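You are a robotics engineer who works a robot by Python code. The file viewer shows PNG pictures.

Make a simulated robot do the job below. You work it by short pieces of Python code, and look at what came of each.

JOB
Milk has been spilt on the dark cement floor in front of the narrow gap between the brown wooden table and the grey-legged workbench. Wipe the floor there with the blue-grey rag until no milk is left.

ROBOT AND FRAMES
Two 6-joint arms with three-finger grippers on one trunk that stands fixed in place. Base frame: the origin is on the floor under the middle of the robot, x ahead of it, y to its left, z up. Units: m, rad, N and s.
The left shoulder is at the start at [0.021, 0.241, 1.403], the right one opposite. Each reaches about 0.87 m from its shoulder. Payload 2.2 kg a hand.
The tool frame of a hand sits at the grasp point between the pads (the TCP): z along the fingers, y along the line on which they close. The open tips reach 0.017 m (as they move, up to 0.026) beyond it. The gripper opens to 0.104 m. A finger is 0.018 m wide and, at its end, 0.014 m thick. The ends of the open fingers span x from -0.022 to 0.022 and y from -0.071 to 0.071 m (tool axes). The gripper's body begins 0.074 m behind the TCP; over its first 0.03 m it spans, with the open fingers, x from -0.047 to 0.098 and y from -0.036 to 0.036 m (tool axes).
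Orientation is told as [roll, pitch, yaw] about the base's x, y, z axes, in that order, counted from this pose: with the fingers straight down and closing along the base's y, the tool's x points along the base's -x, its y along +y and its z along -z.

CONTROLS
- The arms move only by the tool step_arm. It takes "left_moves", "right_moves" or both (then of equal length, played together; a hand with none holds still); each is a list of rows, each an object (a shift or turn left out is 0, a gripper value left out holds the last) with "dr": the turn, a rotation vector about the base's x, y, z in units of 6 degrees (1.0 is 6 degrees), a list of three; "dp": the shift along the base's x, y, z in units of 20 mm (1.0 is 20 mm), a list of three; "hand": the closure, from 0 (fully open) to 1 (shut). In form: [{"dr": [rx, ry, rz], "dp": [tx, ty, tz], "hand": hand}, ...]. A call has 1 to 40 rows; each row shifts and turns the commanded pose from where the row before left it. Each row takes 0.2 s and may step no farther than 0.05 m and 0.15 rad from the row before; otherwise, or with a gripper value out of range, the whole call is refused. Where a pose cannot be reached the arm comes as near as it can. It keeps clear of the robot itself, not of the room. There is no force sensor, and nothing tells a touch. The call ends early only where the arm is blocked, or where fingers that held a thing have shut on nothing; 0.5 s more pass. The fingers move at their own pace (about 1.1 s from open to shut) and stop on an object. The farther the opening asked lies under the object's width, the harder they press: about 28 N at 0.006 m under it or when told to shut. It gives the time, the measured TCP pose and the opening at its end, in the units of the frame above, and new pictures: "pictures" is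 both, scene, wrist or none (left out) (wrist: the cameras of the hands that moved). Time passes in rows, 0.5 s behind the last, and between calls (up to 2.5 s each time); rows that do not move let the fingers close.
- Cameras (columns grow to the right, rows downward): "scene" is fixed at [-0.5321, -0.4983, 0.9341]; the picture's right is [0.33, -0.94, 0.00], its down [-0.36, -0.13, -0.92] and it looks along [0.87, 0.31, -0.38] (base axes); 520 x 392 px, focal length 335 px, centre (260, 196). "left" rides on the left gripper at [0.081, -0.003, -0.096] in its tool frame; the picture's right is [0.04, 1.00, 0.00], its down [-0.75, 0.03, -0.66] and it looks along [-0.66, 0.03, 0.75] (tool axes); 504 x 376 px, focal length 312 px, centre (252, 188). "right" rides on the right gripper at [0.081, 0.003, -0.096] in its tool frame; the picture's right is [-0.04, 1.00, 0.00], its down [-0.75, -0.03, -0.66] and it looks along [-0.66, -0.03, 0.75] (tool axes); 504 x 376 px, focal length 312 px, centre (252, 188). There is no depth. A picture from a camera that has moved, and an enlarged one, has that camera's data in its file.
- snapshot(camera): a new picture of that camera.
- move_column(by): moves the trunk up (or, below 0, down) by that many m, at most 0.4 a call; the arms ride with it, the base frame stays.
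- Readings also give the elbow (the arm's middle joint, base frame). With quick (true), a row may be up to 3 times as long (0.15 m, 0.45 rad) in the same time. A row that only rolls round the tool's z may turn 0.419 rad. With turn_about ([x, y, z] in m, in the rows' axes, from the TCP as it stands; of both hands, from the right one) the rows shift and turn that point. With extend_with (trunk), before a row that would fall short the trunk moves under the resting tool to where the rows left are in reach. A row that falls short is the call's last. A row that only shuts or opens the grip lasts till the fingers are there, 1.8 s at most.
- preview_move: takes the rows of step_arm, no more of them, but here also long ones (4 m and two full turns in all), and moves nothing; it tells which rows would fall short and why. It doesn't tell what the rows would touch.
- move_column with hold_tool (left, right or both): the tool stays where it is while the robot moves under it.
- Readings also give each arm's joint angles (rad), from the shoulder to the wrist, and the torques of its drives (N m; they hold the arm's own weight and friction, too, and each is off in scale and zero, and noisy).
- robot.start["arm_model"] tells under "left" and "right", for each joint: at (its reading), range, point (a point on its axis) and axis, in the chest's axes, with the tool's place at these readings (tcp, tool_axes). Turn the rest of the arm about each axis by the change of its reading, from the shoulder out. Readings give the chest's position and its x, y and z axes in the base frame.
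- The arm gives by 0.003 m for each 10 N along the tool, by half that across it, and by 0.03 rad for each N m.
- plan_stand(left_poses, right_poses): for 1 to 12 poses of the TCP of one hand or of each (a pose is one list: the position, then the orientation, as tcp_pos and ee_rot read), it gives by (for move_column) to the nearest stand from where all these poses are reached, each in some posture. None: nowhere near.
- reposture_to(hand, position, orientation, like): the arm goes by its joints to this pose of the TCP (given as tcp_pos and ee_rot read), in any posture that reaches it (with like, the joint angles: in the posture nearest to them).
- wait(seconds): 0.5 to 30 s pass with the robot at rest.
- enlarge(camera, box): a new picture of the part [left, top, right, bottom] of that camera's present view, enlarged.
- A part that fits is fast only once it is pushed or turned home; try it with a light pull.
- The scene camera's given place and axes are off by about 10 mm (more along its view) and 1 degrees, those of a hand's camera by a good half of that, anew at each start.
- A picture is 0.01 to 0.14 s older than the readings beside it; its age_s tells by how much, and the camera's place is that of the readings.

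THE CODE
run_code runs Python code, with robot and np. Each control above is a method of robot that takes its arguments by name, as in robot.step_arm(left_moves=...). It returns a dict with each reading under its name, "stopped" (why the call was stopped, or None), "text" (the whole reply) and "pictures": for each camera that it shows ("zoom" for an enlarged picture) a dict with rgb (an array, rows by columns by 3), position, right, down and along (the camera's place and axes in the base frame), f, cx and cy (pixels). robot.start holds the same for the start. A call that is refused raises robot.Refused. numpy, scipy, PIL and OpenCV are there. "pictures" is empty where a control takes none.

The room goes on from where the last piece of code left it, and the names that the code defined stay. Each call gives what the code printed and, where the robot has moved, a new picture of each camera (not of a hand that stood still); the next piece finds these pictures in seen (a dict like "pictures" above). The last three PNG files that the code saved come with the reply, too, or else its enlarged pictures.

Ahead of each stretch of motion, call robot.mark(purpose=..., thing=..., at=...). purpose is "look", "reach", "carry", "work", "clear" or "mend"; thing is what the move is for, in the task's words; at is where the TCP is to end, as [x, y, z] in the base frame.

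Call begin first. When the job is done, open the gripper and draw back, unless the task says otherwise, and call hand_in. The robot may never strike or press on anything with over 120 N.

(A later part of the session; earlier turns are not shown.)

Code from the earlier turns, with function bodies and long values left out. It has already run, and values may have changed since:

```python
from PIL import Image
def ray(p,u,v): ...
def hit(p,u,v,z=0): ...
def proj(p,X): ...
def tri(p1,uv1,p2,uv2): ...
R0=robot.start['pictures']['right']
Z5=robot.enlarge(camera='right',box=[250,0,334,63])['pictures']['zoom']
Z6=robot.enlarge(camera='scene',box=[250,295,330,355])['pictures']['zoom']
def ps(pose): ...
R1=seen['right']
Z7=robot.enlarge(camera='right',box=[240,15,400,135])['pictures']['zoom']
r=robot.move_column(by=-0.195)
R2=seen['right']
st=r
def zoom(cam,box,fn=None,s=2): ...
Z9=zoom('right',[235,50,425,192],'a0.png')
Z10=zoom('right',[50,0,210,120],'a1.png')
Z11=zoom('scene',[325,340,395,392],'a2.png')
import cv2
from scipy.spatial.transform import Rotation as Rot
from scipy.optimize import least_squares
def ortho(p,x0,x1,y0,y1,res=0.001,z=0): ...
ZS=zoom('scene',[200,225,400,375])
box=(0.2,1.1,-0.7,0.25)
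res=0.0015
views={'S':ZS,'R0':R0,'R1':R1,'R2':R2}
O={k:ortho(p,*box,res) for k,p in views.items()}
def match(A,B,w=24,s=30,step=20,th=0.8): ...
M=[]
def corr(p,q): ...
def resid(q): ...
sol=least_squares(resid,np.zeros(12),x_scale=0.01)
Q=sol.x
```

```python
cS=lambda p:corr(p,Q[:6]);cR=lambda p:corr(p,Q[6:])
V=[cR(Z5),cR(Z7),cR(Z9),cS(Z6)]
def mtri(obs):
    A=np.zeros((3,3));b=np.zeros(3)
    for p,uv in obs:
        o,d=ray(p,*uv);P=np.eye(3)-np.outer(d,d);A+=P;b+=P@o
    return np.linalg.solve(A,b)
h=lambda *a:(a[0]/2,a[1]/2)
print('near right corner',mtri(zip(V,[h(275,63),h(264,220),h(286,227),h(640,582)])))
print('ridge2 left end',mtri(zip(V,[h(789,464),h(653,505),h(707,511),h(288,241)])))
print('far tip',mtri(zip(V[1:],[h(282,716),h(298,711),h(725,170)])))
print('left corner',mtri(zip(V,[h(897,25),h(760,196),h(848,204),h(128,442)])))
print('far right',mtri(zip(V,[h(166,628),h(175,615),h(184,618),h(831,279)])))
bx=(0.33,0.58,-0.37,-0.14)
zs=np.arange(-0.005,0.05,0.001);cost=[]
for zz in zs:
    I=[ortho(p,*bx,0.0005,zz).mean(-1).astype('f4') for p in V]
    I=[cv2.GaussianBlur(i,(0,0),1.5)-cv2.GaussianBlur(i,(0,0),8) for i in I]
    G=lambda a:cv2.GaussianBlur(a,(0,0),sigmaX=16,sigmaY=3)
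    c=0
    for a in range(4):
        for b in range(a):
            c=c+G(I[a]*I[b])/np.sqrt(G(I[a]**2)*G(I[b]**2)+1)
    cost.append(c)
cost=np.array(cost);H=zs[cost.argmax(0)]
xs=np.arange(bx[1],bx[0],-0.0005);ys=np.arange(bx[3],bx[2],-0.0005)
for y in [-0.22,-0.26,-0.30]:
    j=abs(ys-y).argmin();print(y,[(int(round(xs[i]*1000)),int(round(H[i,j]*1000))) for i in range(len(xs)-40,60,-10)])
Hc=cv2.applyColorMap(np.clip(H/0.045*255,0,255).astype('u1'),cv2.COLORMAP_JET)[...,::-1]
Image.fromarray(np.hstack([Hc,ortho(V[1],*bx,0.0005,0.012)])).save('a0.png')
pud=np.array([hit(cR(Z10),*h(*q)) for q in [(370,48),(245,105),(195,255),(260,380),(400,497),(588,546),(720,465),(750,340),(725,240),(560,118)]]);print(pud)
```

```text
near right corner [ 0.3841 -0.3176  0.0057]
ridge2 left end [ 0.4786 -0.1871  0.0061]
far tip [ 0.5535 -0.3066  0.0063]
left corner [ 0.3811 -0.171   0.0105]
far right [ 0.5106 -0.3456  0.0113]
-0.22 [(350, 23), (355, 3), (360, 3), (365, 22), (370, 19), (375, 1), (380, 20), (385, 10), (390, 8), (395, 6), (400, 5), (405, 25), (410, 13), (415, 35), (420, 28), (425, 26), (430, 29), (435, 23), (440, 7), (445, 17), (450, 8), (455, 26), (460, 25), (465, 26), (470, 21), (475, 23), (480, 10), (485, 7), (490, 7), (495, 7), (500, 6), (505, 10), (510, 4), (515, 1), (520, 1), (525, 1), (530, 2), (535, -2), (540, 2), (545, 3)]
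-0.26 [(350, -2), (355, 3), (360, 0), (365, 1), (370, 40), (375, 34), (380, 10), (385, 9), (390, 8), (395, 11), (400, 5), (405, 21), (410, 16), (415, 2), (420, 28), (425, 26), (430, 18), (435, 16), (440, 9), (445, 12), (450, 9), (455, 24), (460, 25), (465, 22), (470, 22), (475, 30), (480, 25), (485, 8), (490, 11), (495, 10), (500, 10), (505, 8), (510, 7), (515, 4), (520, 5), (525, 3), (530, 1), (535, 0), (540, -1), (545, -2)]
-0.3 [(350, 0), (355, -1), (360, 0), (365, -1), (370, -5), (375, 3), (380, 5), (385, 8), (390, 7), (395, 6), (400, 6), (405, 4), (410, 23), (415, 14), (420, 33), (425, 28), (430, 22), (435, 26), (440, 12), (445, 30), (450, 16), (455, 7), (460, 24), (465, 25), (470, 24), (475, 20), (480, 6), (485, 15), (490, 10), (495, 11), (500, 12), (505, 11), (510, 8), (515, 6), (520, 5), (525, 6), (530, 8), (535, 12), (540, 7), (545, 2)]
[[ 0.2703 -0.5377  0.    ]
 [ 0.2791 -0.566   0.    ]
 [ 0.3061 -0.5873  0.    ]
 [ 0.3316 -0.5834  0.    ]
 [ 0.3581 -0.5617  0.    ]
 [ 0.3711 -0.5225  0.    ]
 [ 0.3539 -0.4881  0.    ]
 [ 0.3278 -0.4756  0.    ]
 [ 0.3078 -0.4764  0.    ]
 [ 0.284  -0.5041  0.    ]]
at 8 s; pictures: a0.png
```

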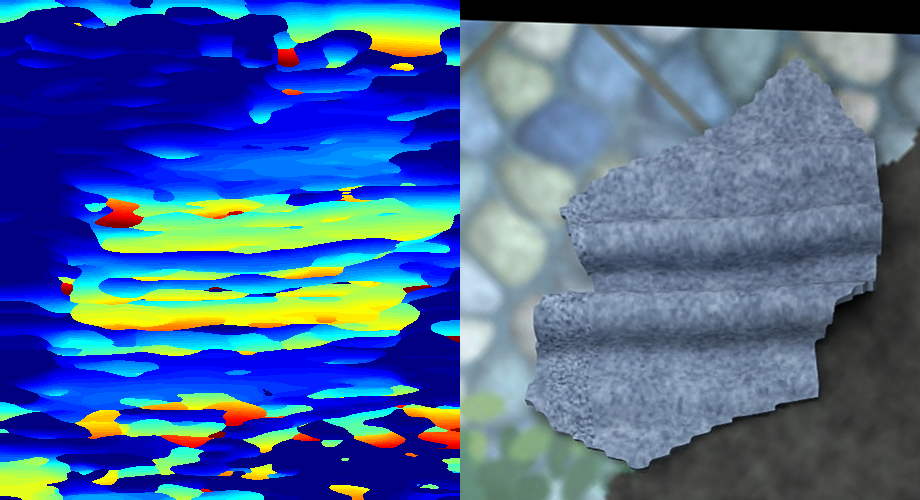

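```python
AM=robot.start['arm_model']['right']
T0=np.diag([-1.,1,-1])
def fk(q,s=None):
    s=s or st
    p=np.array(AM['tcp']);R=np.array(AM['tool_axes']).T
    for i in range(6,-1,-1):
        if i==2: continue
        a=np.array(AM['axis'][i]);Rr=Rot.from_rotvec(a/np.linalg.norm(a)*(q[i]-AM['at'][i])).as_matrix();c=np.array(AM['point'][i])
        p=c+Rr@(p-c);R=Rr@R
    C=np.array(s['chest axes']).T
    return np.array(s['chest position'])+C@p,C@R
print(fk(st['right_joint angles']))
lo=np.array(AM['range'])[:,0]-1e-6;hi=np.array(AM['range'])[:,1]+1e-6
def ik(p,R,q0):
    def f(q):
        a,b=fk(q);return np.r_[a-p,0.2*Rot.from_matrix(b@(R.as_matrix()@T0).T).as_rotvec()]
    s=least_squares(f,np.clip(q0,lo,hi),bounds=(lo,hi));return s.x,np.linalg.norm(s.fun)
def ori(yaw,tilt): return Rot.from_euler('xyz',[0,-np.radians(tilt),np.radians(yaw)])
cmd_p=np.array(st['right_tcp_pos']);cmd_R=Rot.from_euler('xyz',st['right_ee_rot'])
def rows_of(poses,p=None,R=None):
    p=cmd_p if p is None else p;R=cmd_R if R is None else R;out=[]
    for w in poses:
        d={'dp':[float(v) for v in (np.array(w[0])-p)/0.02],'dr':[float(v) for v in (w[1]*R.inv()).as_rotvec()/np.radians(6)]}
        if len(w)>2 and w[2] is not None:d['hand']=float(w[2])
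        out.append(d);p=np.array(w[0]);R=w[1]
    return out
sh=np.array([0.1405,-0.241]);pc=np.array([0.32,-0.53]);u=(pc-sh)/np.linalg.norm(pc-sh);print(u,np.degrees(np.arctan2(u[1],u[0])))
for tilt in [0,8,12,16,20]:
    W=[([0.444,-0.262,0.12],ori(-87,tilt)),([0.444,-0.262,0.032],ori(-87,tilt)),([0.42,-0.32,0.08],ori(-80,tilt))]+[([*(pc+u*k),0.028],ori(-60,tilt)) for k in [-0.04,-0.02,0,0.01,0.02,0.03,0.04,0.05,0.06]]
    print(tilt,robot.preview_move(right_moves=rows_of(W))['text'][:420])
    if tilt in(0,12):
        q=np.array(st['right_joint angles'])
        for w in W:
            q,e=ik(np.array(w[0]),w[1],q);print(q,round(e,4))
```

```text
(array([ 0.2794, -0.3569,  0.3363]), array([[-1.    ,  0.0002, -0.0002],
       [ 0.0003,  1.    ,  0.0009],
       [ 0.0002,  0.0009, -1.    ]]))
[ 0.5276 -0.8495] -58.15528376932905
0 right hand would fall short: row 9, 10, 11, 12 (row 9: the arm is stretched; short by 0.012 m and 0.0 rad; no clear posture reaches the last pose from here; with extend_with the robot looks for a place from which the rows are in reach)
[ 0.4314  0.0477  0.      1.3327  0.0498 -1.2723  1.5068] 0.0
[ 0.6115  0.0364  0.      0.7946  0.0455 -0.9147  1.4864] 0.0
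[ 0.4292  0.1613  0.      1.1726  0.1793 -1.1154  1.327 ] 0.0
[ 0.3591  0.4473  0.      0.7772  0.6779 -0.7525  0.5794] 0.0
[ 0.4314  0.462   0.      0.6667  0.7222 -0.7382  0.4999] 0.0
[ 0.5269  0.4739  0.      0.5145  0.7723 -0.7121  0.394 ] 0.0
[ 0.5877  0.4787  0.      0.415   0.801  -0.6905  0.3263] 0.0006
[ 0.6708  0.4825  0.      0.2742  0.8406 -0.6535  0.2304] 0.002
[ 0.7257  0.488   0.      0.1843  0.866  -0.6245  0.168 ] 0.0062
[ 0.7316  0.4955  0.      0.1843  0.8635 -0.6221  0.1683] 0.011
[ 0.7374  0.5028  0.      0.1843  0.8609 -0.6195  0.1686] 0.0159
[ 0.7431  0.51   -0.      0.1843  0.8583 -0.6167  0.1689] 0.0208
8 right hand would fall short: row 11, 12 (row 11: the arm is stretched; short by 0.006 m and 0.0 rad; no clear posture reaches the last pose from here; with extend_with the robot looks for a place from which the rows are in reach)
12 right hand would fall short: row 12 (row 12: the arm is stretched; short by 0.006 m and 0.0 rad; no clear posture reaches the last pose from here; with extend_with the robot looks for a place from which the rows are in reach)
[ 0.4305 -0.0502  0.      1.3177 -0.2731 -1.2554  1.6002] 0.0
[ 0.6197 -0.0383  0.      0.7636 -0.3162 -0.906   1.7211] 0.0
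[ 0.4068  0.0738  0.      1.197  -0.1509 -1.0813  1.473 ] 0.0
[ 0.256   0.3988  0.      0.9204  0.3471 -0.6061  0.8817] 0.0
[ 0.3084  0.4184  0.      0.8449  0.4028 -0.591   0.8167] 0.0
[ 0.3691  0.4358  0.      0.7544  0.4619 -0.5716  0.74  ] 0.0
[ 0.4039  0.4436  0.      0.7013  0.4936 -0.5596  0.6954] 0.0
[ 0.4429  0.4508  0.      0.6405  0.5279 -0.5452  0.6448] 0.0
[ 0.4881  0.4573  0.      0.5687  0.5665 -0.5272  0.5853] 0.0
[ 0.5438  0.4629  0.      0.4779  0.6134 -0.5028  0.51  ] 0.0
[ 0.6181  0.4674  0.      0.3531  0.6775 -0.466   0.4051] 0.0004
[ 0.6789  0.4729  0.      0.2522  0.7324 -0.4344  0.3159] 0.0035
16 every row is in reach
20 every row is in reach
at 8 s; pictures: scene
```

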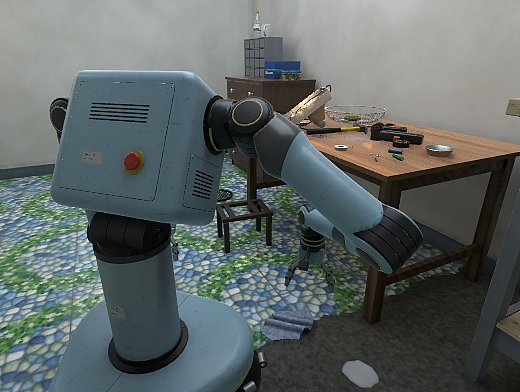

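```python
from scipy.spatial.transform import Slerp
def prof(n,ramp=3):
    v=np.array([min(1,(i+0.7)/ramp,(n-i-0.3)/ramp) for i in range(n)]);return np.cumsum(v)/v.sum()
def line(p1,R1,n,p0=None,R0_=None,h0=None,h1=None,ramp=3):
    p0=cmd_p if p0 is None else np.array(p0);R0_=cmd_R if R0_ is None else R0_
    sl=Slerp([0,1],Rot.concatenate([R0_,R1]))
    return [(p0+(np.array(p1)-p0)*s,sl(min(1,s)),None if h1 is None else h0+(h1-h0)*min(1,s)) for s in prof(n,ramp)]
def go(W,check=True,**k):
    global cmd_p,cmd_R,st
    rows=rows_of(W)
    if check:
        t=robot.preview_move(right_moves=rows)['text']
        if 'every row is in reach' not in t: print('NOT MOVED',t);return None
    r=robot.step_arm(right_moves=rows,**k);st=r
    if r['stopped'] is None: cmd_p=np.array(W[-1][0]);cmd_R=W[-1][1]
    else: cmd_p=np.array(r['right_tcp_pos']);cmd_R=Rot.from_euler('xyz',r['right_ee_rot'])
    print('stopped',r['stopped'],'cmd',cmd_p);print('\n'.join(l for l in r['text'].split('\n') if not l.startswith('left_')))
    return r
Rg=ori(-88,14);ax=Rg.apply([0,0,-1]);Pg=np.array([0.444,-0.258,0.033]);print(ax)
robot.mark(purpose='reach',thing='blue-grey rag',at=[float(v) for v in Pg])
r=go(line(Pg-ax*0.07,Rg,14))
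```

```text
[ 0.0084 -0.2418 -0.9703]
stopped None cmd [ 0.4434 -0.2411  0.1009]
time_s: 11.3
right_tcp_pos: [0.4406, -0.2401, 0.1]
right_ee_rot: [-0.005, -0.246, -1.531]
right_width: 0.1039
right_joint angles: [0.464, -0.108, 0.0, 1.194, -0.384, -1.189, 1.677]
right_joint torques: [6.69, -3.23, 0.44, 5.1, -0.37, 0.12, -0.04]
right_elbow: [0.1614, -0.2047, 0.4598]
right joints allow a turn about the tool's z of: [1.222, -4.538]
trunk travel left (down, up): [0.0, 0.742]
chest position: [0.1233, 0.0004, 0.8074]
chest axes: [[0.8811, 0.0, -0.4728], [0.0, 1.0, 0.0], [0.4728, 0.0, 0.8811]]
at 11 s; pictures: scene, right
```

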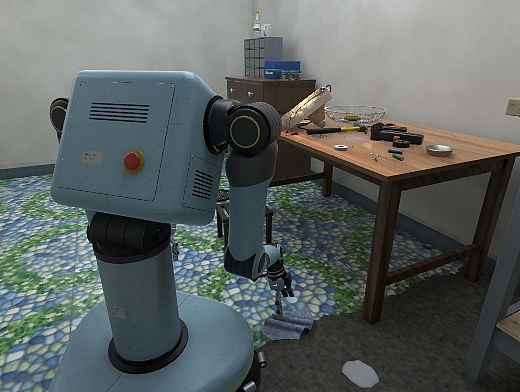

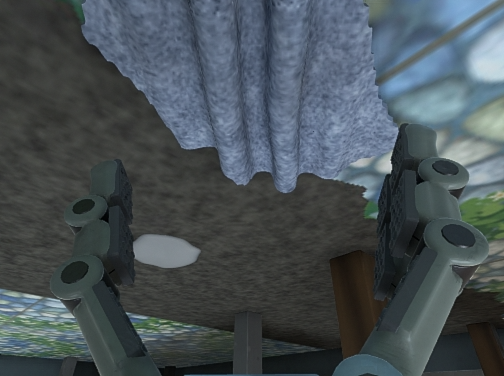

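```python
R3=seen['right'];p=cR(R3)
for uv,zz in [((211,40),0.028),((222,110),0.028),((289,40),0.025),((287,110),0.025),((253,40),0.008),((256,110),0.008),((183,148),0.006),((398,135),0.006)]:
    print(uv,hit(p,*uv,zz))
im=cv2.resize(R3['rgb'],None,fx=2,fy=2,interpolation=cv2.INTER_CUBIC)
Mx=Rg.as_matrix()@T0
for P,col in [(Pg,(255,0,0)),(np.array(st['right_tcp_pos']),(0,255,0))]:
    for t in [(0,0,0),(0.022,0.052,0.017),(-0.022,0.052,0.017),(0.009,-0.052,0.017),(-0.009,-0.052,0.017)]:
        cv2.circle(im,tuple(int(v*2) for v in proj(p,P+Mx@np.array(t))),4,col,-1)
Image.fromarray(im).save('a0.png')
Zs=zoom('scene',[235,265,335,345],'a1.png')
```

```text
(211, 40) [ 0.4183 -0.2169  0.028 ]
(222, 110) [ 0.4199 -0.2594  0.028 ]
(289, 40) [ 0.4555 -0.2187  0.025 ]
(287, 110) [ 0.4582 -0.2619  0.025 ]
(253, 40) [ 0.438  -0.2282  0.008 ]
(256, 110) [ 0.4398 -0.2766  0.008 ]
(183, 148) [ 0.3833 -0.3161  0.006 ]
(398, 135) [ 0.5438 -0.3017  0.006 ]
at 11 s; pictures: a0.png, a1.png
```

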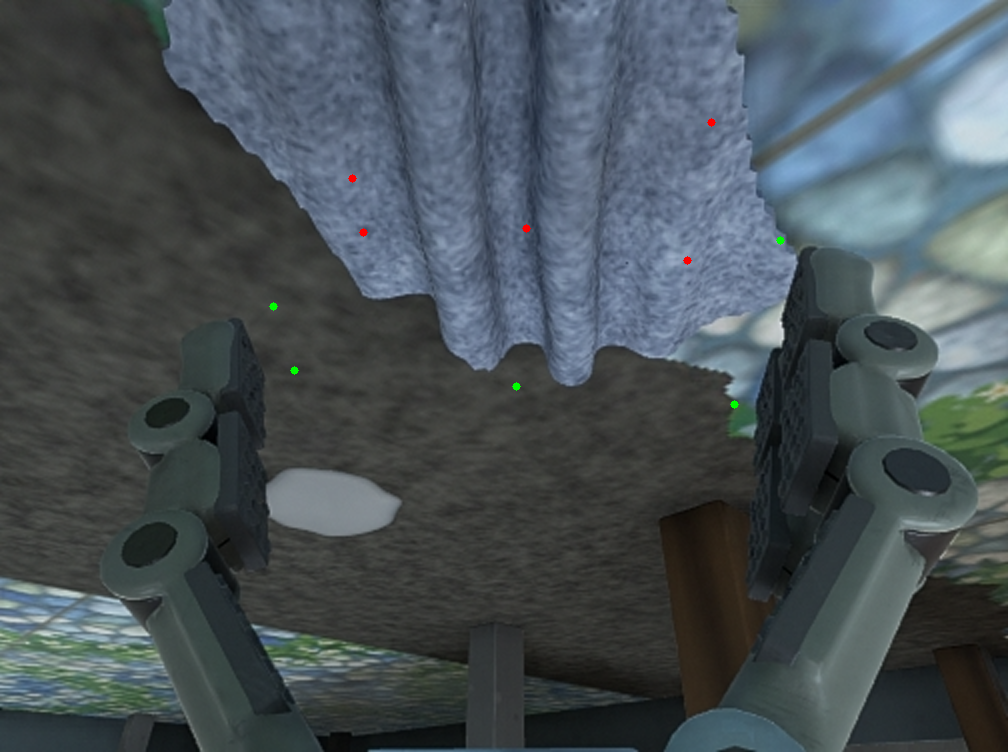

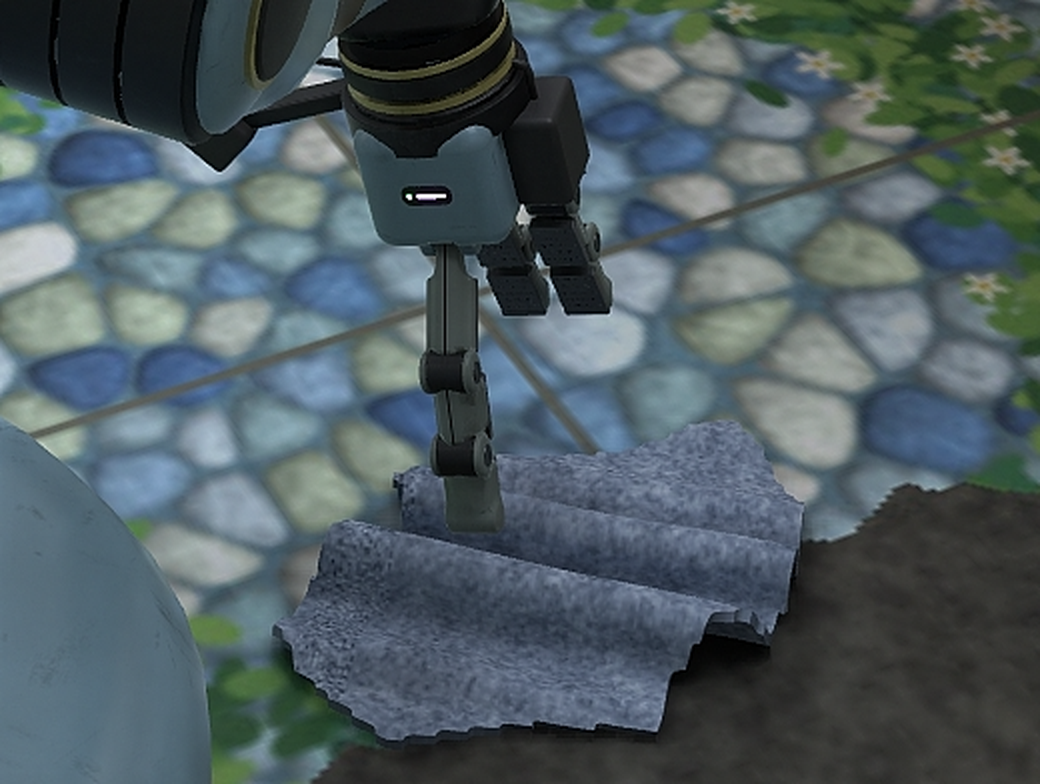

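```python
Pg=np.array([0.4425,-0.258,0.0345])
W=line(Pg,Rg,5,h0=0,h1=0.15,ramp=2)+[(Pg,Rg,0.15),(Pg,Rg,1.0),(Pg,Rg,1.0)]
r=go(W)
Zs=zoom('scene',[235,275,335,355],'a1.png')
```

```text
stopped None cmd [ 0.4425 -0.258   0.0345]
time_s: 14.9
right_tcp_pos: [0.4409, -0.2569, 0.0329]
right_ee_rot: [-0.002, -0.244, -1.532]
right_width: 0.0085
right_joint angles: [0.616, -0.059, 0.0, 0.759, -0.386, -0.916, 1.78]
right_joint torques: [7.69, -1.02, 0.45, 3.96, -0.28, -0.14, -0.03]
right_elbow: [0.2125, -0.2223, 0.4616]
right joints allow a turn about the tool's z of: [1.222, -4.712]
trunk travel left (down, up): [0.0, 0.742]
chest position: [0.1233, 0.0004, 0.8074]
chest axes: [[0.8811, 0.0, -0.4729], [0.0, 1.0, 0.0], [0.4729, 0.0, 0.8811]]
at 15 s; pictures: scene, right, a1.png
```

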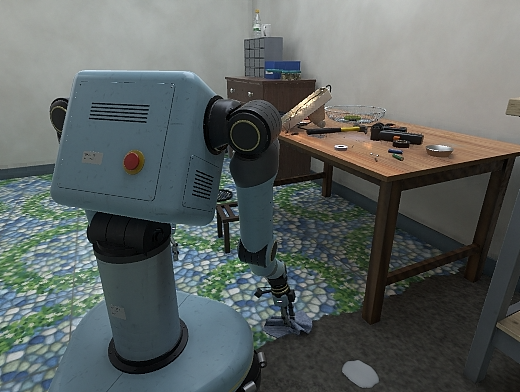

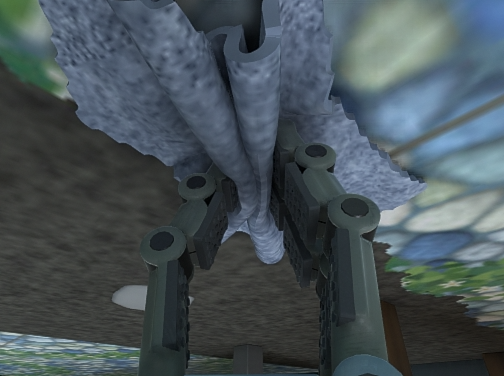

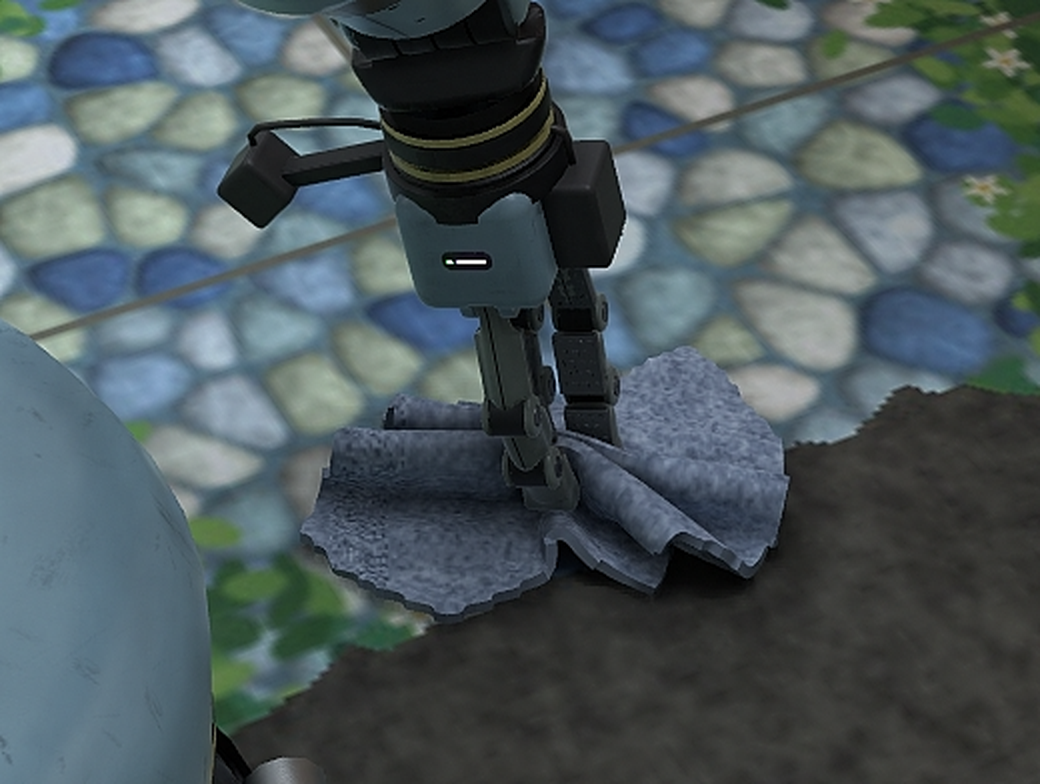

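```python
def bez(P,R1,n,ramp=3,R0_=None):
    P=[np.array(a,float) for a in P];t=np.linspace(0,1,400)[:,None]
    from math import comb
    m=len(P)-1;C=sum(comb(m,i)*t**i*(1-t)**(m-i)*P[i] for i in range(m+1))
    L=np.r_[0,np.cumsum(np.linalg.norm(np.diff(C,axis=0),axis=1))];L/=L[-1]
    sl=Slerp([0,1],Rot.concatenate([cmd_R if R0_ is None else R0_,R1]))
    return [(np.array([np.interp(s,L,C[:,k]) for k in range(3)]),sl(min(1,3*s*s-2*s**3)),None) for s in prof(n,ramp)]
Rw=ori(-60,14)
Pa=np.array([*(pc-u*0.01),0.085])
robot.mark(purpose='carry',thing='blue-grey rag',at=[float(Pa[0]),float(Pa[1]),0.034])
r=go(bez([cmd_p,cmd_p+[0,0,0.10],cmd_p+[-0.02,-0.05,0.10],Pa+[0.01,0.03,0.04],Pa],Rw,13))
Zs=zoom('scene',[300,300,422,392],'a1.png')
```

```text
stopped None cmd [ 0.3147 -0.5215  0.085 ]
time_s: 18.0
right_tcp_pos: [0.3133, -0.5193, 0.0819]
right_ee_rot: [-0.007, -0.249, -1.044]
right_width: 0.0085
right_joint angles: [0.141, 0.499, 0.0, 1.196, 0.337, -0.749, 1.005]
right_joint torques: [1.23, 12.27, 0.45, 3.56, -0.49, 0.18, -0.05]
right_elbow: [0.0655, -0.4041, 0.5028]
right joints allow a turn about the tool's z of: [1.92, -4.014]
trunk travel left (down, up): [0.0, 0.742]
chest position: [0.1233, 0.0003, 0.8074]
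chest axes: [[0.8811, 0.0, -0.4728], [0.0, 1.0, 0.0001], [0.4728, -0.0001, 0.8811]]
at 18 s; pictures: scene, right, a1.png
```

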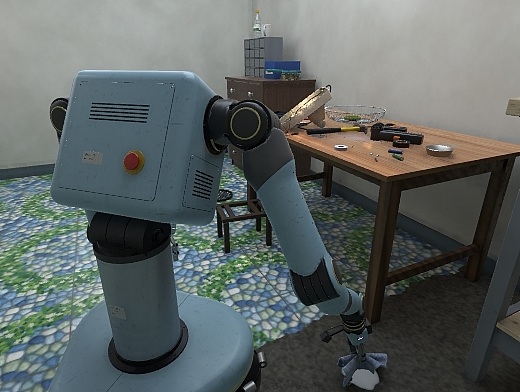

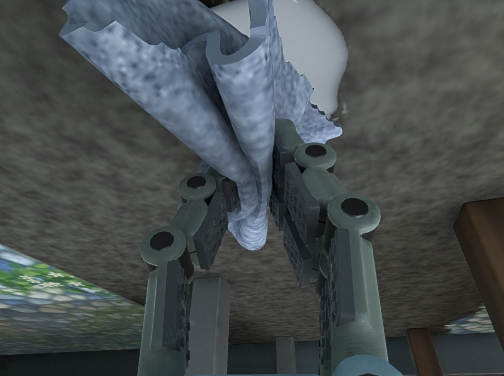

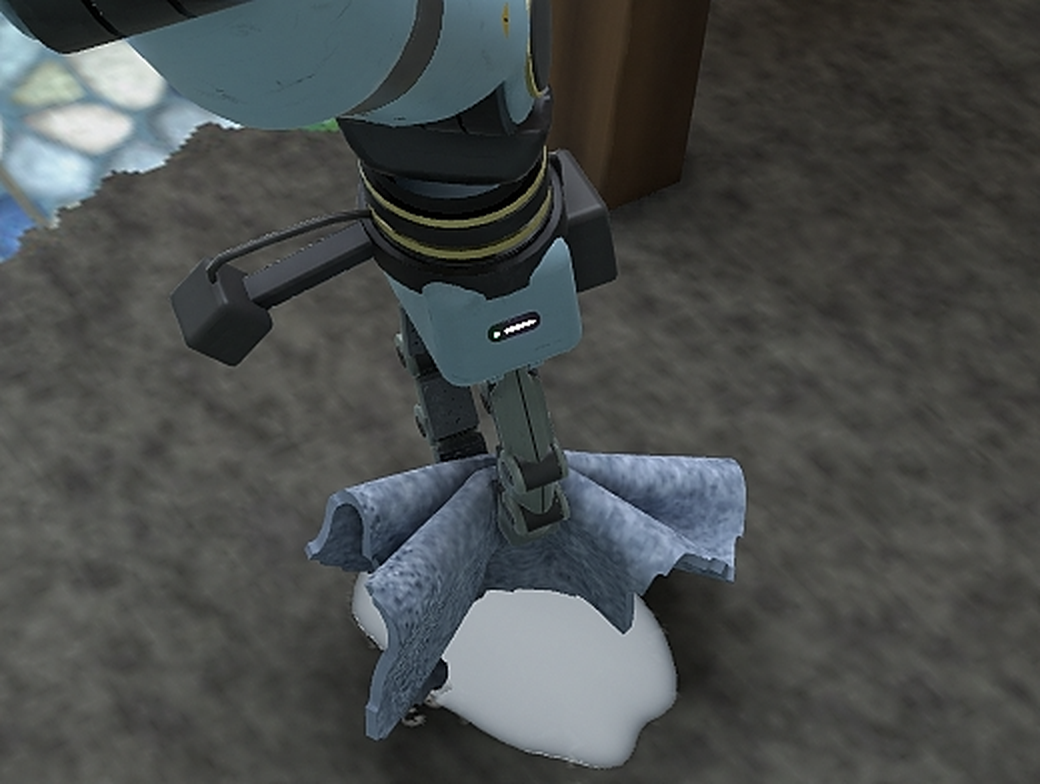

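```python
Pw=np.array([*pc,0.037])
robot.mark(purpose='work',thing='spilt milk',at=[float(v) for v in Pw])
r=go(line(Pw,Rw,6,ramp=2))
Zs=zoom('scene',[300,300,422,392],'a1.png')
```

```text
stopped None cmd [ 0.32  -0.53   0.037]
time_s: 20.1
right_tcp_pos: [0.319, -0.5277, 0.0351]
right_ee_rot: [-0.005, -0.249, -1.044]
right_width: 0.0085
right_joint angles: [0.316, 0.433, 0.0, 0.85, 0.363, -0.581, 0.85]
right_joint torques: [2.3, 11.24, 0.43, 2.89, -0.24, 0.2, -0.05]
right_elbow: [0.1161, -0.3846, 0.485]
right joints allow a turn about the tool's z of: [2.094, -3.84]
trunk travel left (down, up): [0.0, 0.742]
chest position: [0.1232, 0.0005, 0.8074]
chest axes: [[0.8812, -0.0001, -0.4727], [0.0, 1.0, -0.0001], [0.4727, 0.0001, 0.8812]]
at 20 s; pictures: scene, right, a1.png
```

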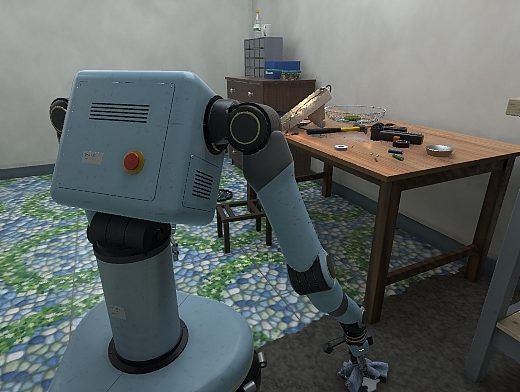

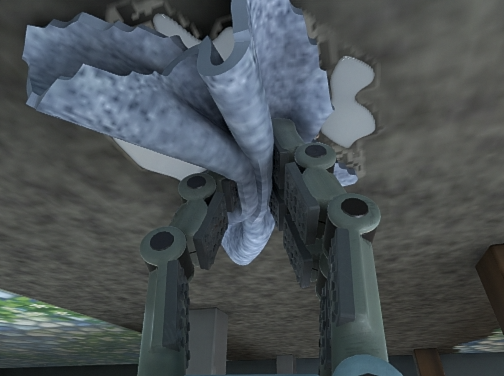

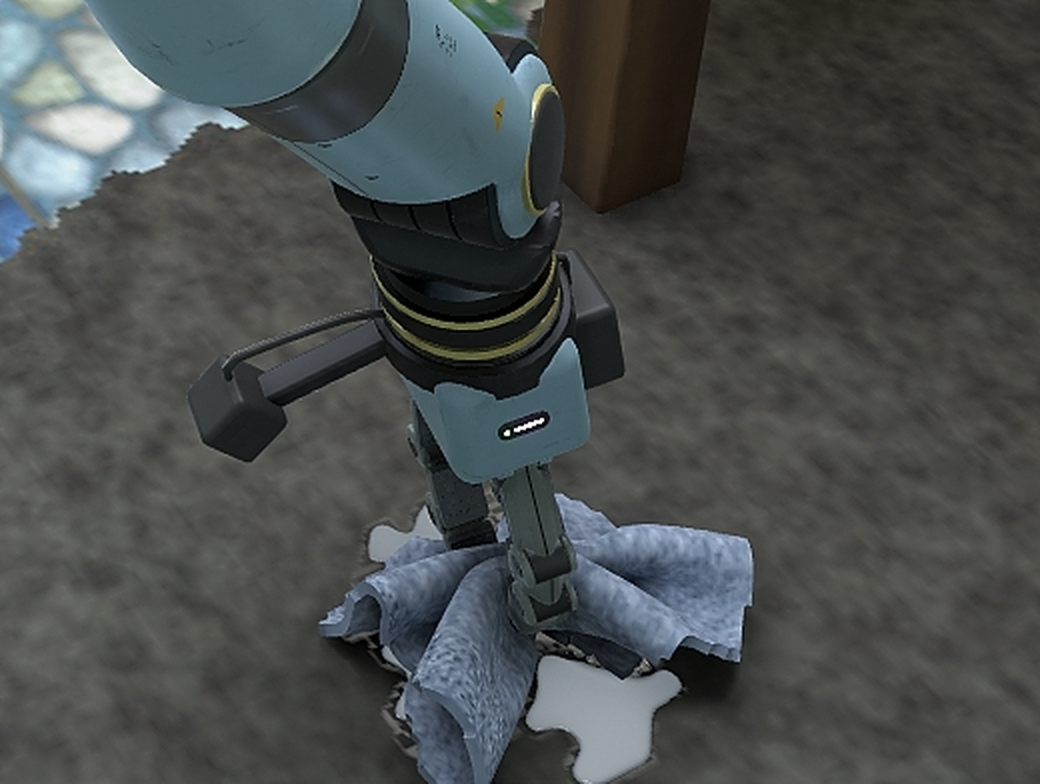

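```python
v=np.array([-u[1],u[0]])
def follow(C,R,n,ramp=2):
    C=np.array(C);L=np.r_[0,np.cumsum(np.linalg.norm(np.diff(C,axis=0),axis=1))];print('length',L[-1]);L/=L[-1]
    return [(np.array([np.interp(s,L,C[:,k]) for k in range(3)]),R,None) for s in prof(n,ramp)]
th=np.linspace(0,6*np.pi,600);k=np.clip(th/(4*np.pi),0,1)**0.8
C=np.c_[pc+np.outer(-0.052*k*np.cos(th),v)+np.outer(0.042*k*np.sin(th),u),0.037-0.0045*np.clip(th/np.pi,0,1)]
robot.mark(purpose='work',thing='spilt milk',at=[float(a) for a in C[-1]])
r=go(follow(C,Rw,40))
Zs=zoom('scene',[300,300,422,392],'a1.png')
```

```text
length 0.6335815603544631
stopped None cmd [ 0.2758 -0.5574  0.0325]
time_s: 29.4
right_tcp_pos: [0.274, -0.5541, 0.0322]
right_ee_rot: [-0.003, -0.245, -1.046]
right_width: 0.0085
right_joint angles: [0.255, 0.478, 0.0, 0.805, 0.513, -0.499, 0.74]
right_joint torques: [2.07, 14.97, 0.4, 1.6, -0.63, 0.74, -0.03]
right_elbow: [0.0997, -0.3986, 0.496]
right joints allow a turn about the tool's z of: [2.269, -3.665]
trunk travel left (down, up): [0.0, 0.742]
chest position: [0.1231, 0.0005, 0.8074]
chest axes: [[0.8812, -0.0003, -0.4727], [0.0002, 1.0, -0.0003], [0.4727, 0.0001, 0.8812]]
at 29 s; pictures: scene, right, a1.png
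```

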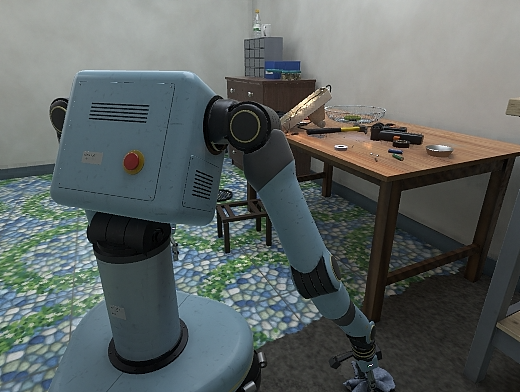

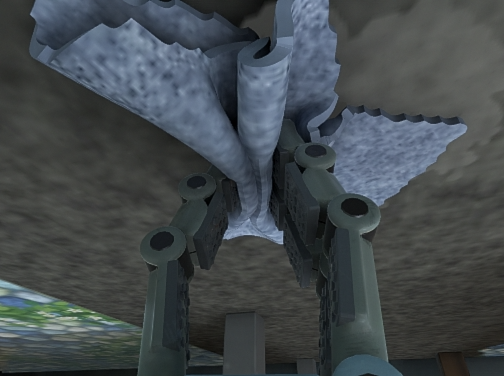

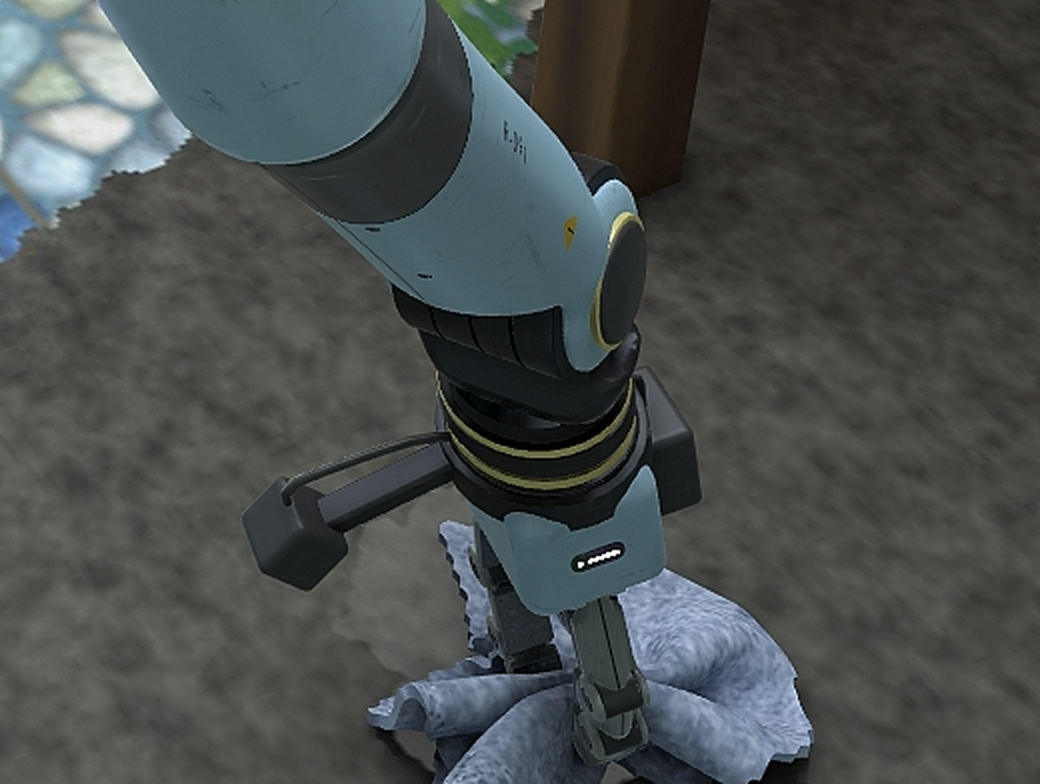

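```python
def stretch(a,lo_=30,hi_=130): return np.clip((a.astype(float)-lo_)*255/(hi_-lo_),0,255).astype('u1')
def avgzoom(cam,box,n=3):
    Zl=[zoom(cam,box) for _ in range(n)];Z=dict(Zl[0]);Z['rgb']=np.mean([a['rgb'] for a in Zl],0).round().astype('u1');return Z
Za=avgzoom('scene',[325,340,395,392])
Zb=avgzoom('right',[180,0,480,224])
bx=(0.18,0.46,-0.68,-0.38)
Image.fromarray(np.vstack([np.hstack([stretch(ortho(cS(Z11),*bx,0.0006)),stretch(ortho(cS(Za),*bx,0.0006))]),np.hstack([stretch(ortho(cR(R2),*bx,0.0006)),stretch(ortho(cR(seen['right']),*bx,0.0006))])])).save('a0.png')
Image.fromarray(stretch(Zb['rgb'])).resize((1008,752),Image.LANCZOS).save('a1.png')
```

```text
at 29 s; pictures: a0.png, a1.png
```

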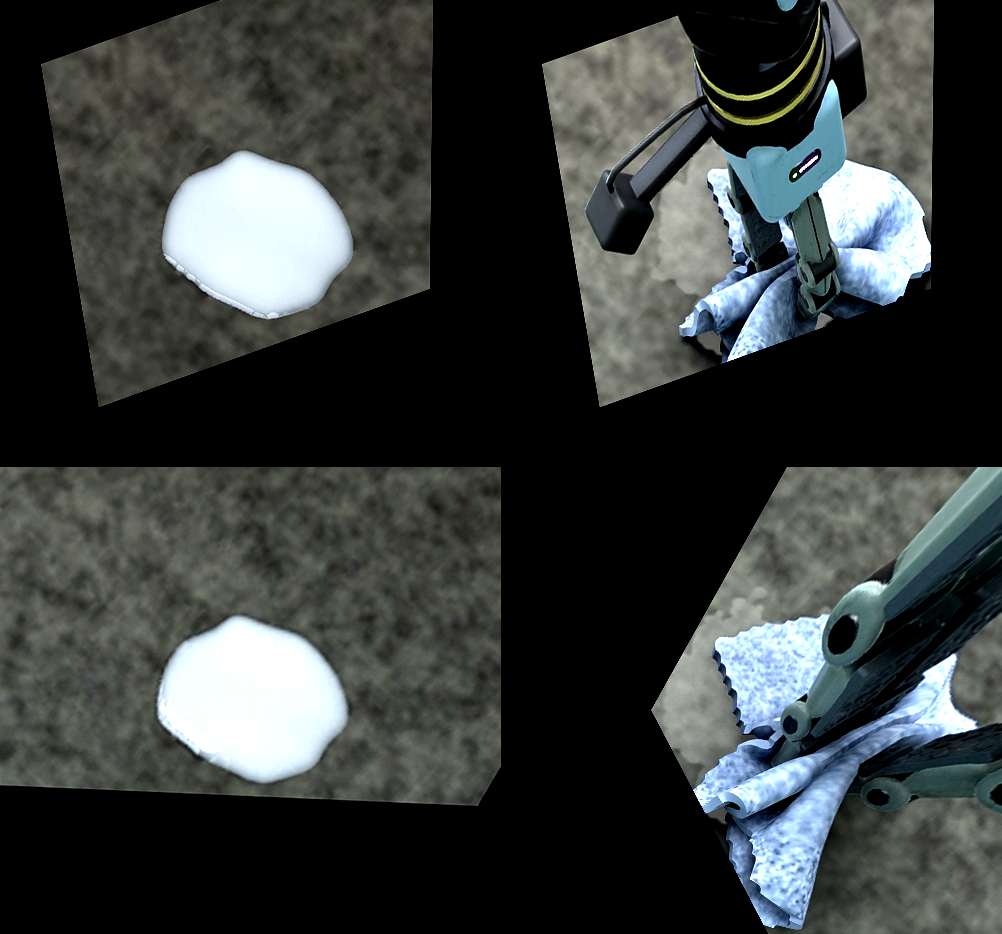

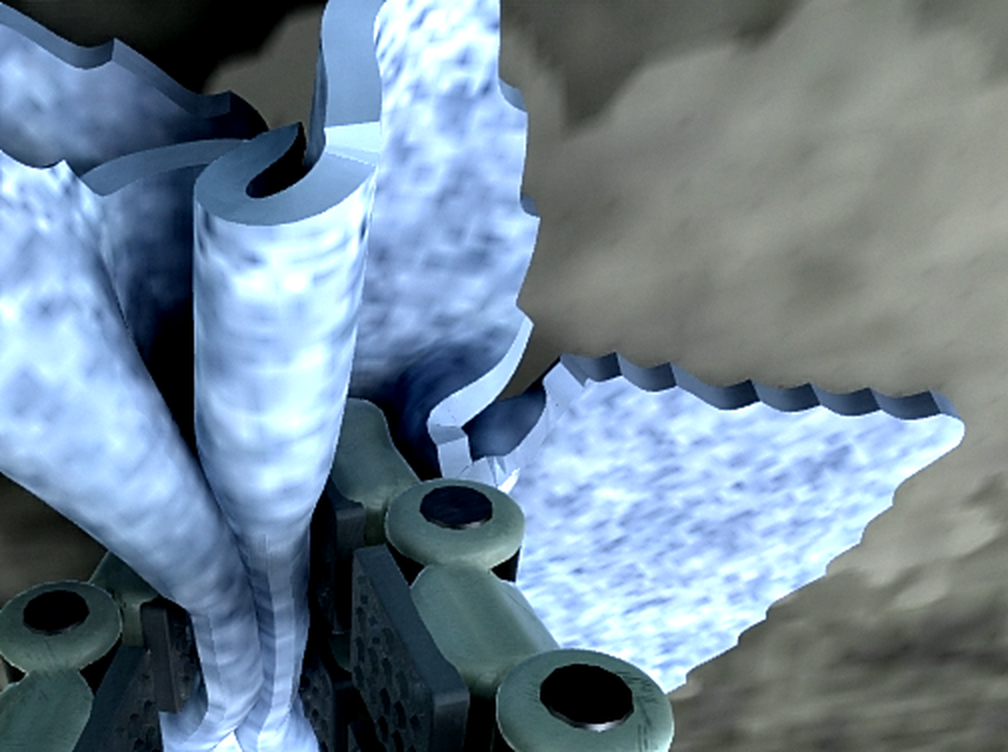

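```python
from scipy.ndimage import gaussian_filter1d
def poly(pts,sig=0.008):
    P=np.array(pts,float);L=np.r_[0,np.cumsum(np.linalg.norm(np.diff(P,axis=0),axis=1))];s=np.arange(0,L[-1],0.001)
    C=np.stack([np.interp(s,L,P[:,k]) for k in range(3)],1);m=int(sig*5000)
    C=np.vstack([np.repeat(P[:1],m,0),C,np.repeat(P[-1:],m,0)])
    return gaussian_filter1d(C,sig*1000,axis=0,mode='nearest')
uv=lambda a,b,zz=0.032:[*(pc+a*u+b*v),zz]
pts=[cmd_p,uv(0.045,-0.055),uv(0.045,0.06),uv(0.02,0.075),uv(0.02,-0.08),uv(-0.005,-0.085),uv(-0.005,0.08),uv(-0.03,0.08),uv(-0.03,-0.08),uv(-0.055,-0.07),uv(-0.055,0.09)]
robot.mark(purpose='work',thing='spilt milk',at=[float(a) for a in pts[-1]])
r=go(follow(poly(pts),Rw,40))
Za=avgzoom('scene',[310,317,410,392]);Image.fromarray(stretch(Za['rgb'],20,160)).resize((1040,784),Image.LANCZOS).save('a1.png')
```

```text
length 0.8600865285183094
stopped None cmd [ 0.3674 -0.4358  0.032 ]
time_s: 37.9
right_tcp_pos: [0.3654, -0.4352, 0.0321]
right_ee_rot: [-0.01, -0.247, -1.043]
right_width: 0.0085
right_joint angles: [0.361, 0.272, 0.0, 0.956, 0.072, -0.716, 1.044]
right_joint torques: [5.27, 4.41, 0.4, 3.89, 0.41, 0.94, -0.05]
right_elbow: [0.1275, -0.3329, 0.4672]
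right joints allow a turn about the tool's z of: [1.92, -4.014]
trunk travel left (down, up): [0.0, 0.742]
chest position: [0.1231, 0.0006, 0.8074]
chest axes: [[0.8812, -0.0001, -0.4727], [0.0, 1.0, -0.0003], [0.4727, 0.0002, 0.8812]]
at 38 s; pictures: scene, right, a1.png
```

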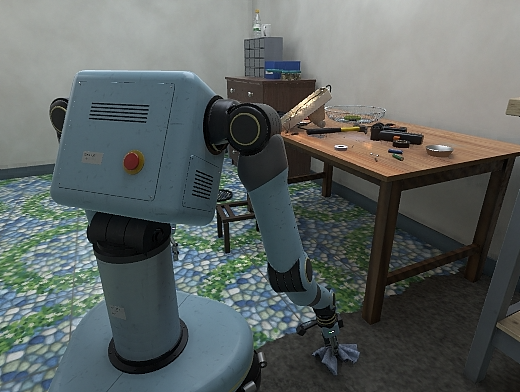

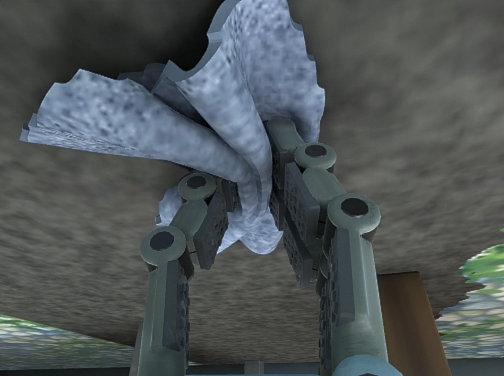

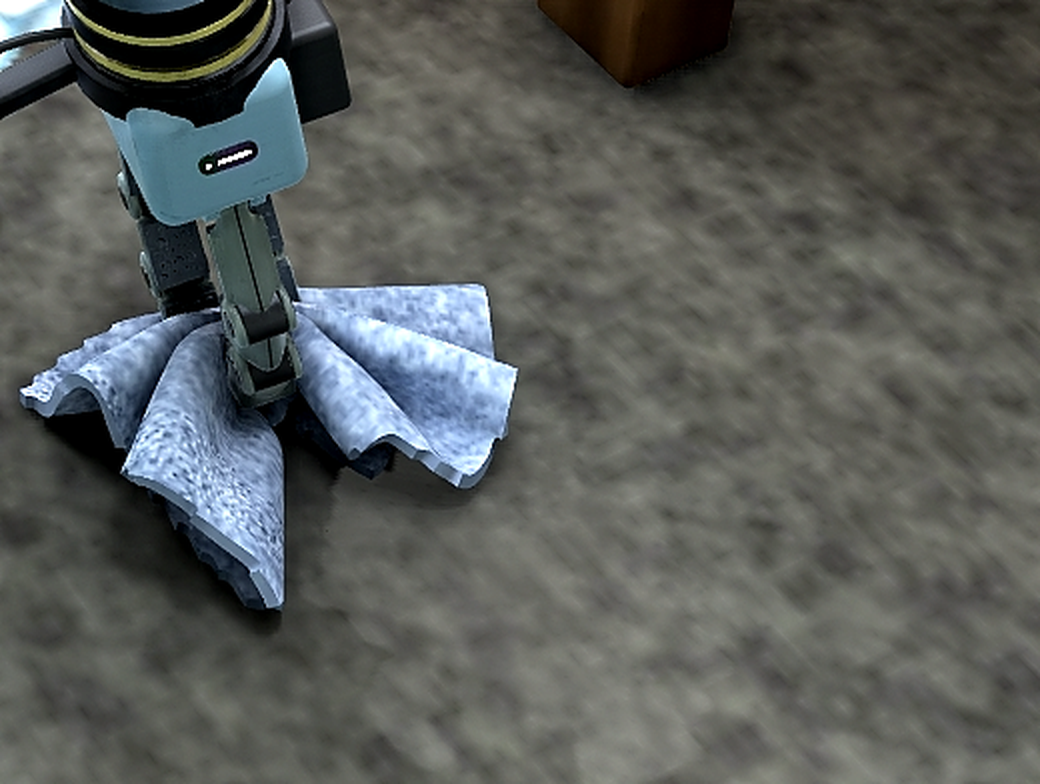

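```python
def compare(fn='a0.png',n=4):
    Za=avgzoom('scene',[325,340,395,392],n)
    A=cv2.GaussianBlur(Z11['rgb'].astype('f4').mean(-1),(0,0),1.5);B=cv2.GaussianBlur(Za['rgb'].astype('f4').mean(-1),(0,0),1.5)
    g=np.median(B[:,430:]/A[:,430:]);D=B/g-A
    Dc=cv2.applyColorMap(np.clip(128+D*14,0,255).astype('u1'),cv2.COLORMAP_JET)[...,::-1]
    Image.fromarray(np.vstack([np.hstack([stretch(Z11['rgb'],35,95),stretch(Za['rgb']/g,35,95)]),np.hstack([Dc,Za['rgb']])])).save(fn);print(g);return Za
Zc=compare()
Zb=avgzoom('right',[0,130,200,280]);Image.fromarray(stretch(Zb['rgb'],40,130)).resize((1008,752),Image.LANCZOS).save('a1.png')
Image.fromarray(stretch(Zc['rgb'],40,140)).resize((1040,784),Image.LANCZOS).save('a2.png')
```

```text
1.3075998
at 38 s; pictures: a0.png, a1.png, a2.png
```

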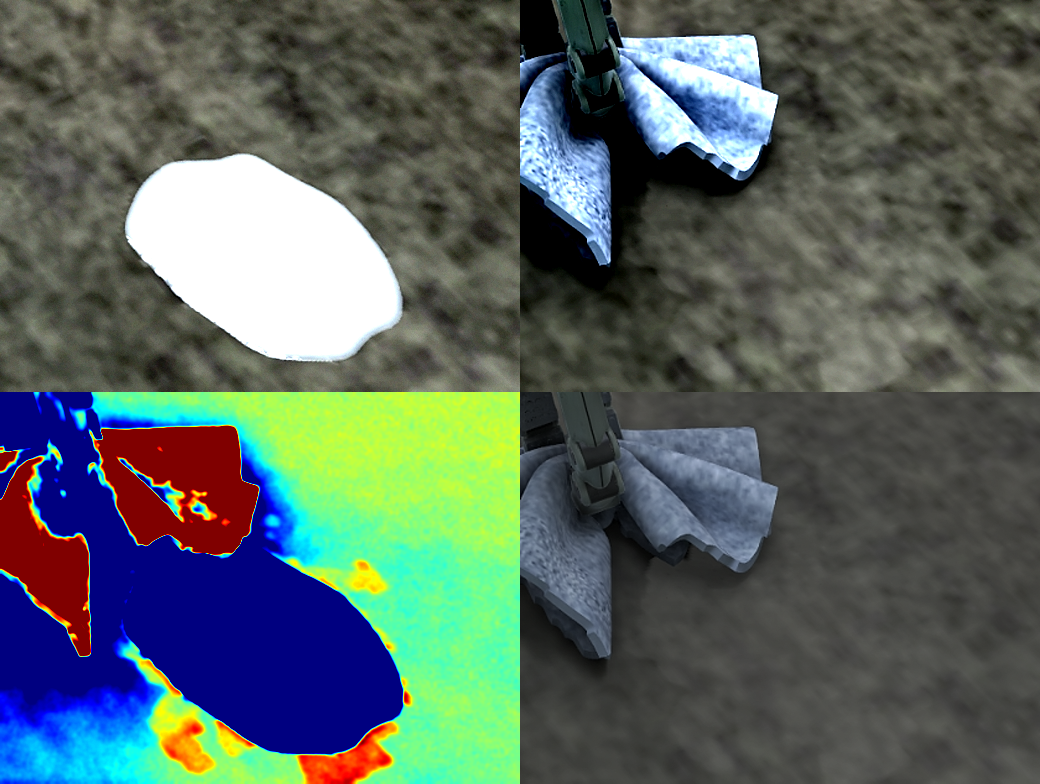

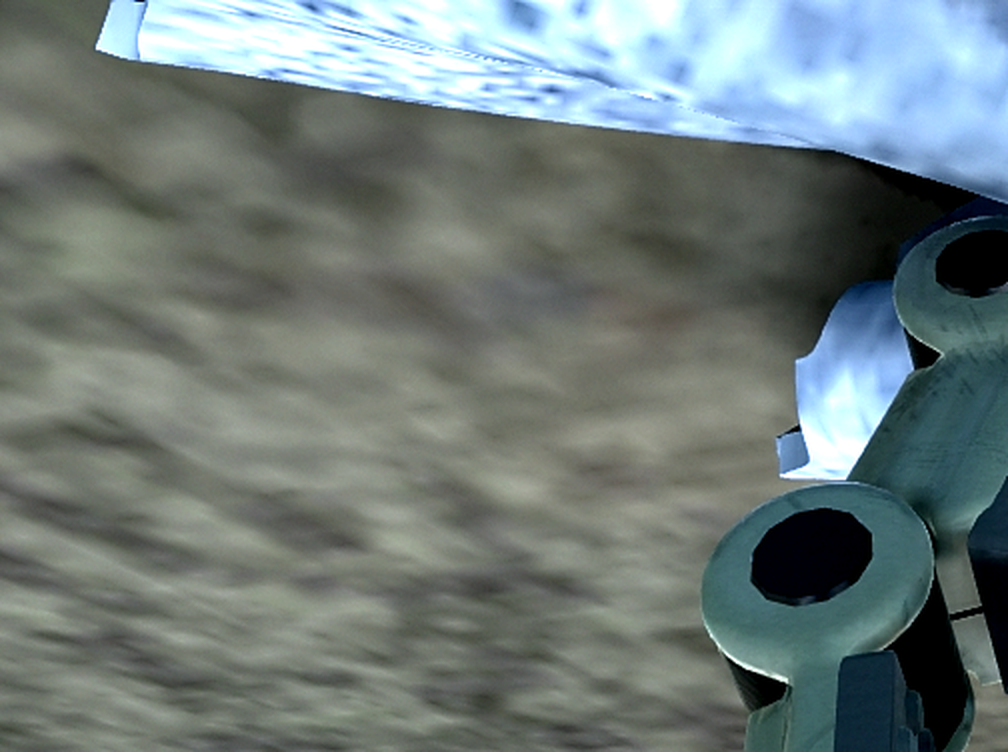

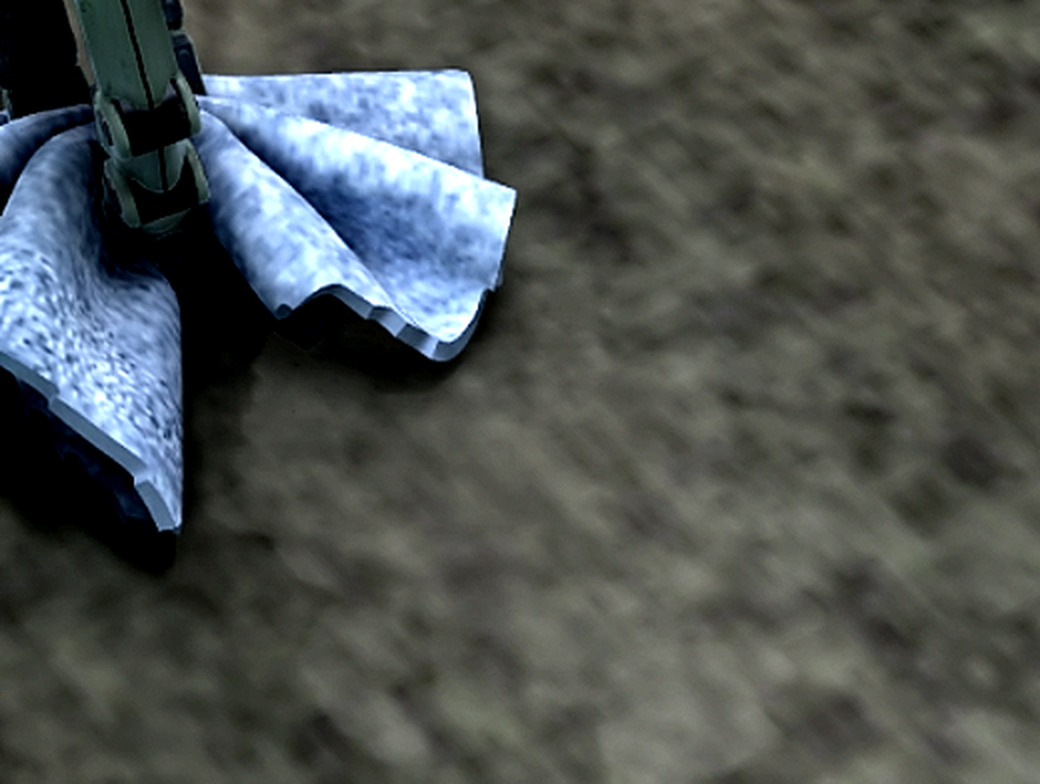

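```python
for q in [(365,185),(185,350),(200,378),(345,378),(320,391),(390,345),(405,305),(135,185)]:
    X=hit(cS(Z11),*q)[:2];print(q,X,'u',round((X-pc)@u,3),'v',round((X-pc)@v,3))
zz=0.0315
pts=[cmd_p]+[uv(a,b,zz) for a,b in [(-0.042,0.06),(-0.042,-0.085),(-0.02,-0.095),(-0.018,0.075),(0.005,0.075),(0.005,-0.09),(0.027,-0.09),(0.027,0.075),(0.04,0.075)]]
robot.mark(purpose='work',thing='spilt milk',at=[float(a) for a in pts[-1]])
r=go(follow(poly(pts),Rw,40))
Zc=compare()
Image.fromarray(stretch(Zc['rgb'],40,140)).resize((1040,784),Image.LANCZOS).save('a2.png')
```

```text
(365, 185) [ 0.3702 -0.5743] u 0.064 v 0.019
(185, 350) [ 0.2604 -0.5076] u -0.05 v -0.039
(200, 378) [ 0.2495 -0.5147] u -0.05 v -0.052
(345, 378) [ 0.2694 -0.5704] u 0.008 v -0.064
(320, 391) [ 0.26   -0.5611] u -0.005 v -0.067
(390, 345) [ 0.2913 -0.5872] u 0.033 v -0.055
(405, 305) [ 0.3131 -0.5926] u 0.049 v -0.039
(135, 185) [ 0.3359 -0.4783] u -0.036 v 0.041
length 0.7241113682383838
stopped None cmd [ 0.4048 -0.5244  0.0315]
time_s: 46.5
right_tcp_pos: [0.4028, -0.5231, 0.0305]
right_ee_rot: [-0.007, -0.241, -1.044]
right_width: 0.0085
right_joint angles: [0.627, 0.382, 0.0, 0.517, 0.33, -0.557, 0.744]
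right_joint torques: [7.99, 11.72, 0.39, 3.04, -0.21, 1.24, -0.07]
right_elbow: [0.2106, -0.3677, 0.4857]
right joints allow a turn about the tool's z of: [2.269, -3.665]
trunk travel left (down, up): [0.0, 0.742]
chest position: [0.1231, 0.0008, 0.8074]
chest axes: [[0.8813, 0.0, -0.4726], [-0.0003, 1.0, -0.0004], [0.4726, 0.0005, 0.8813]]
1.3973643
at 47 s; pictures: scene, right, a0.png, a2.png
```

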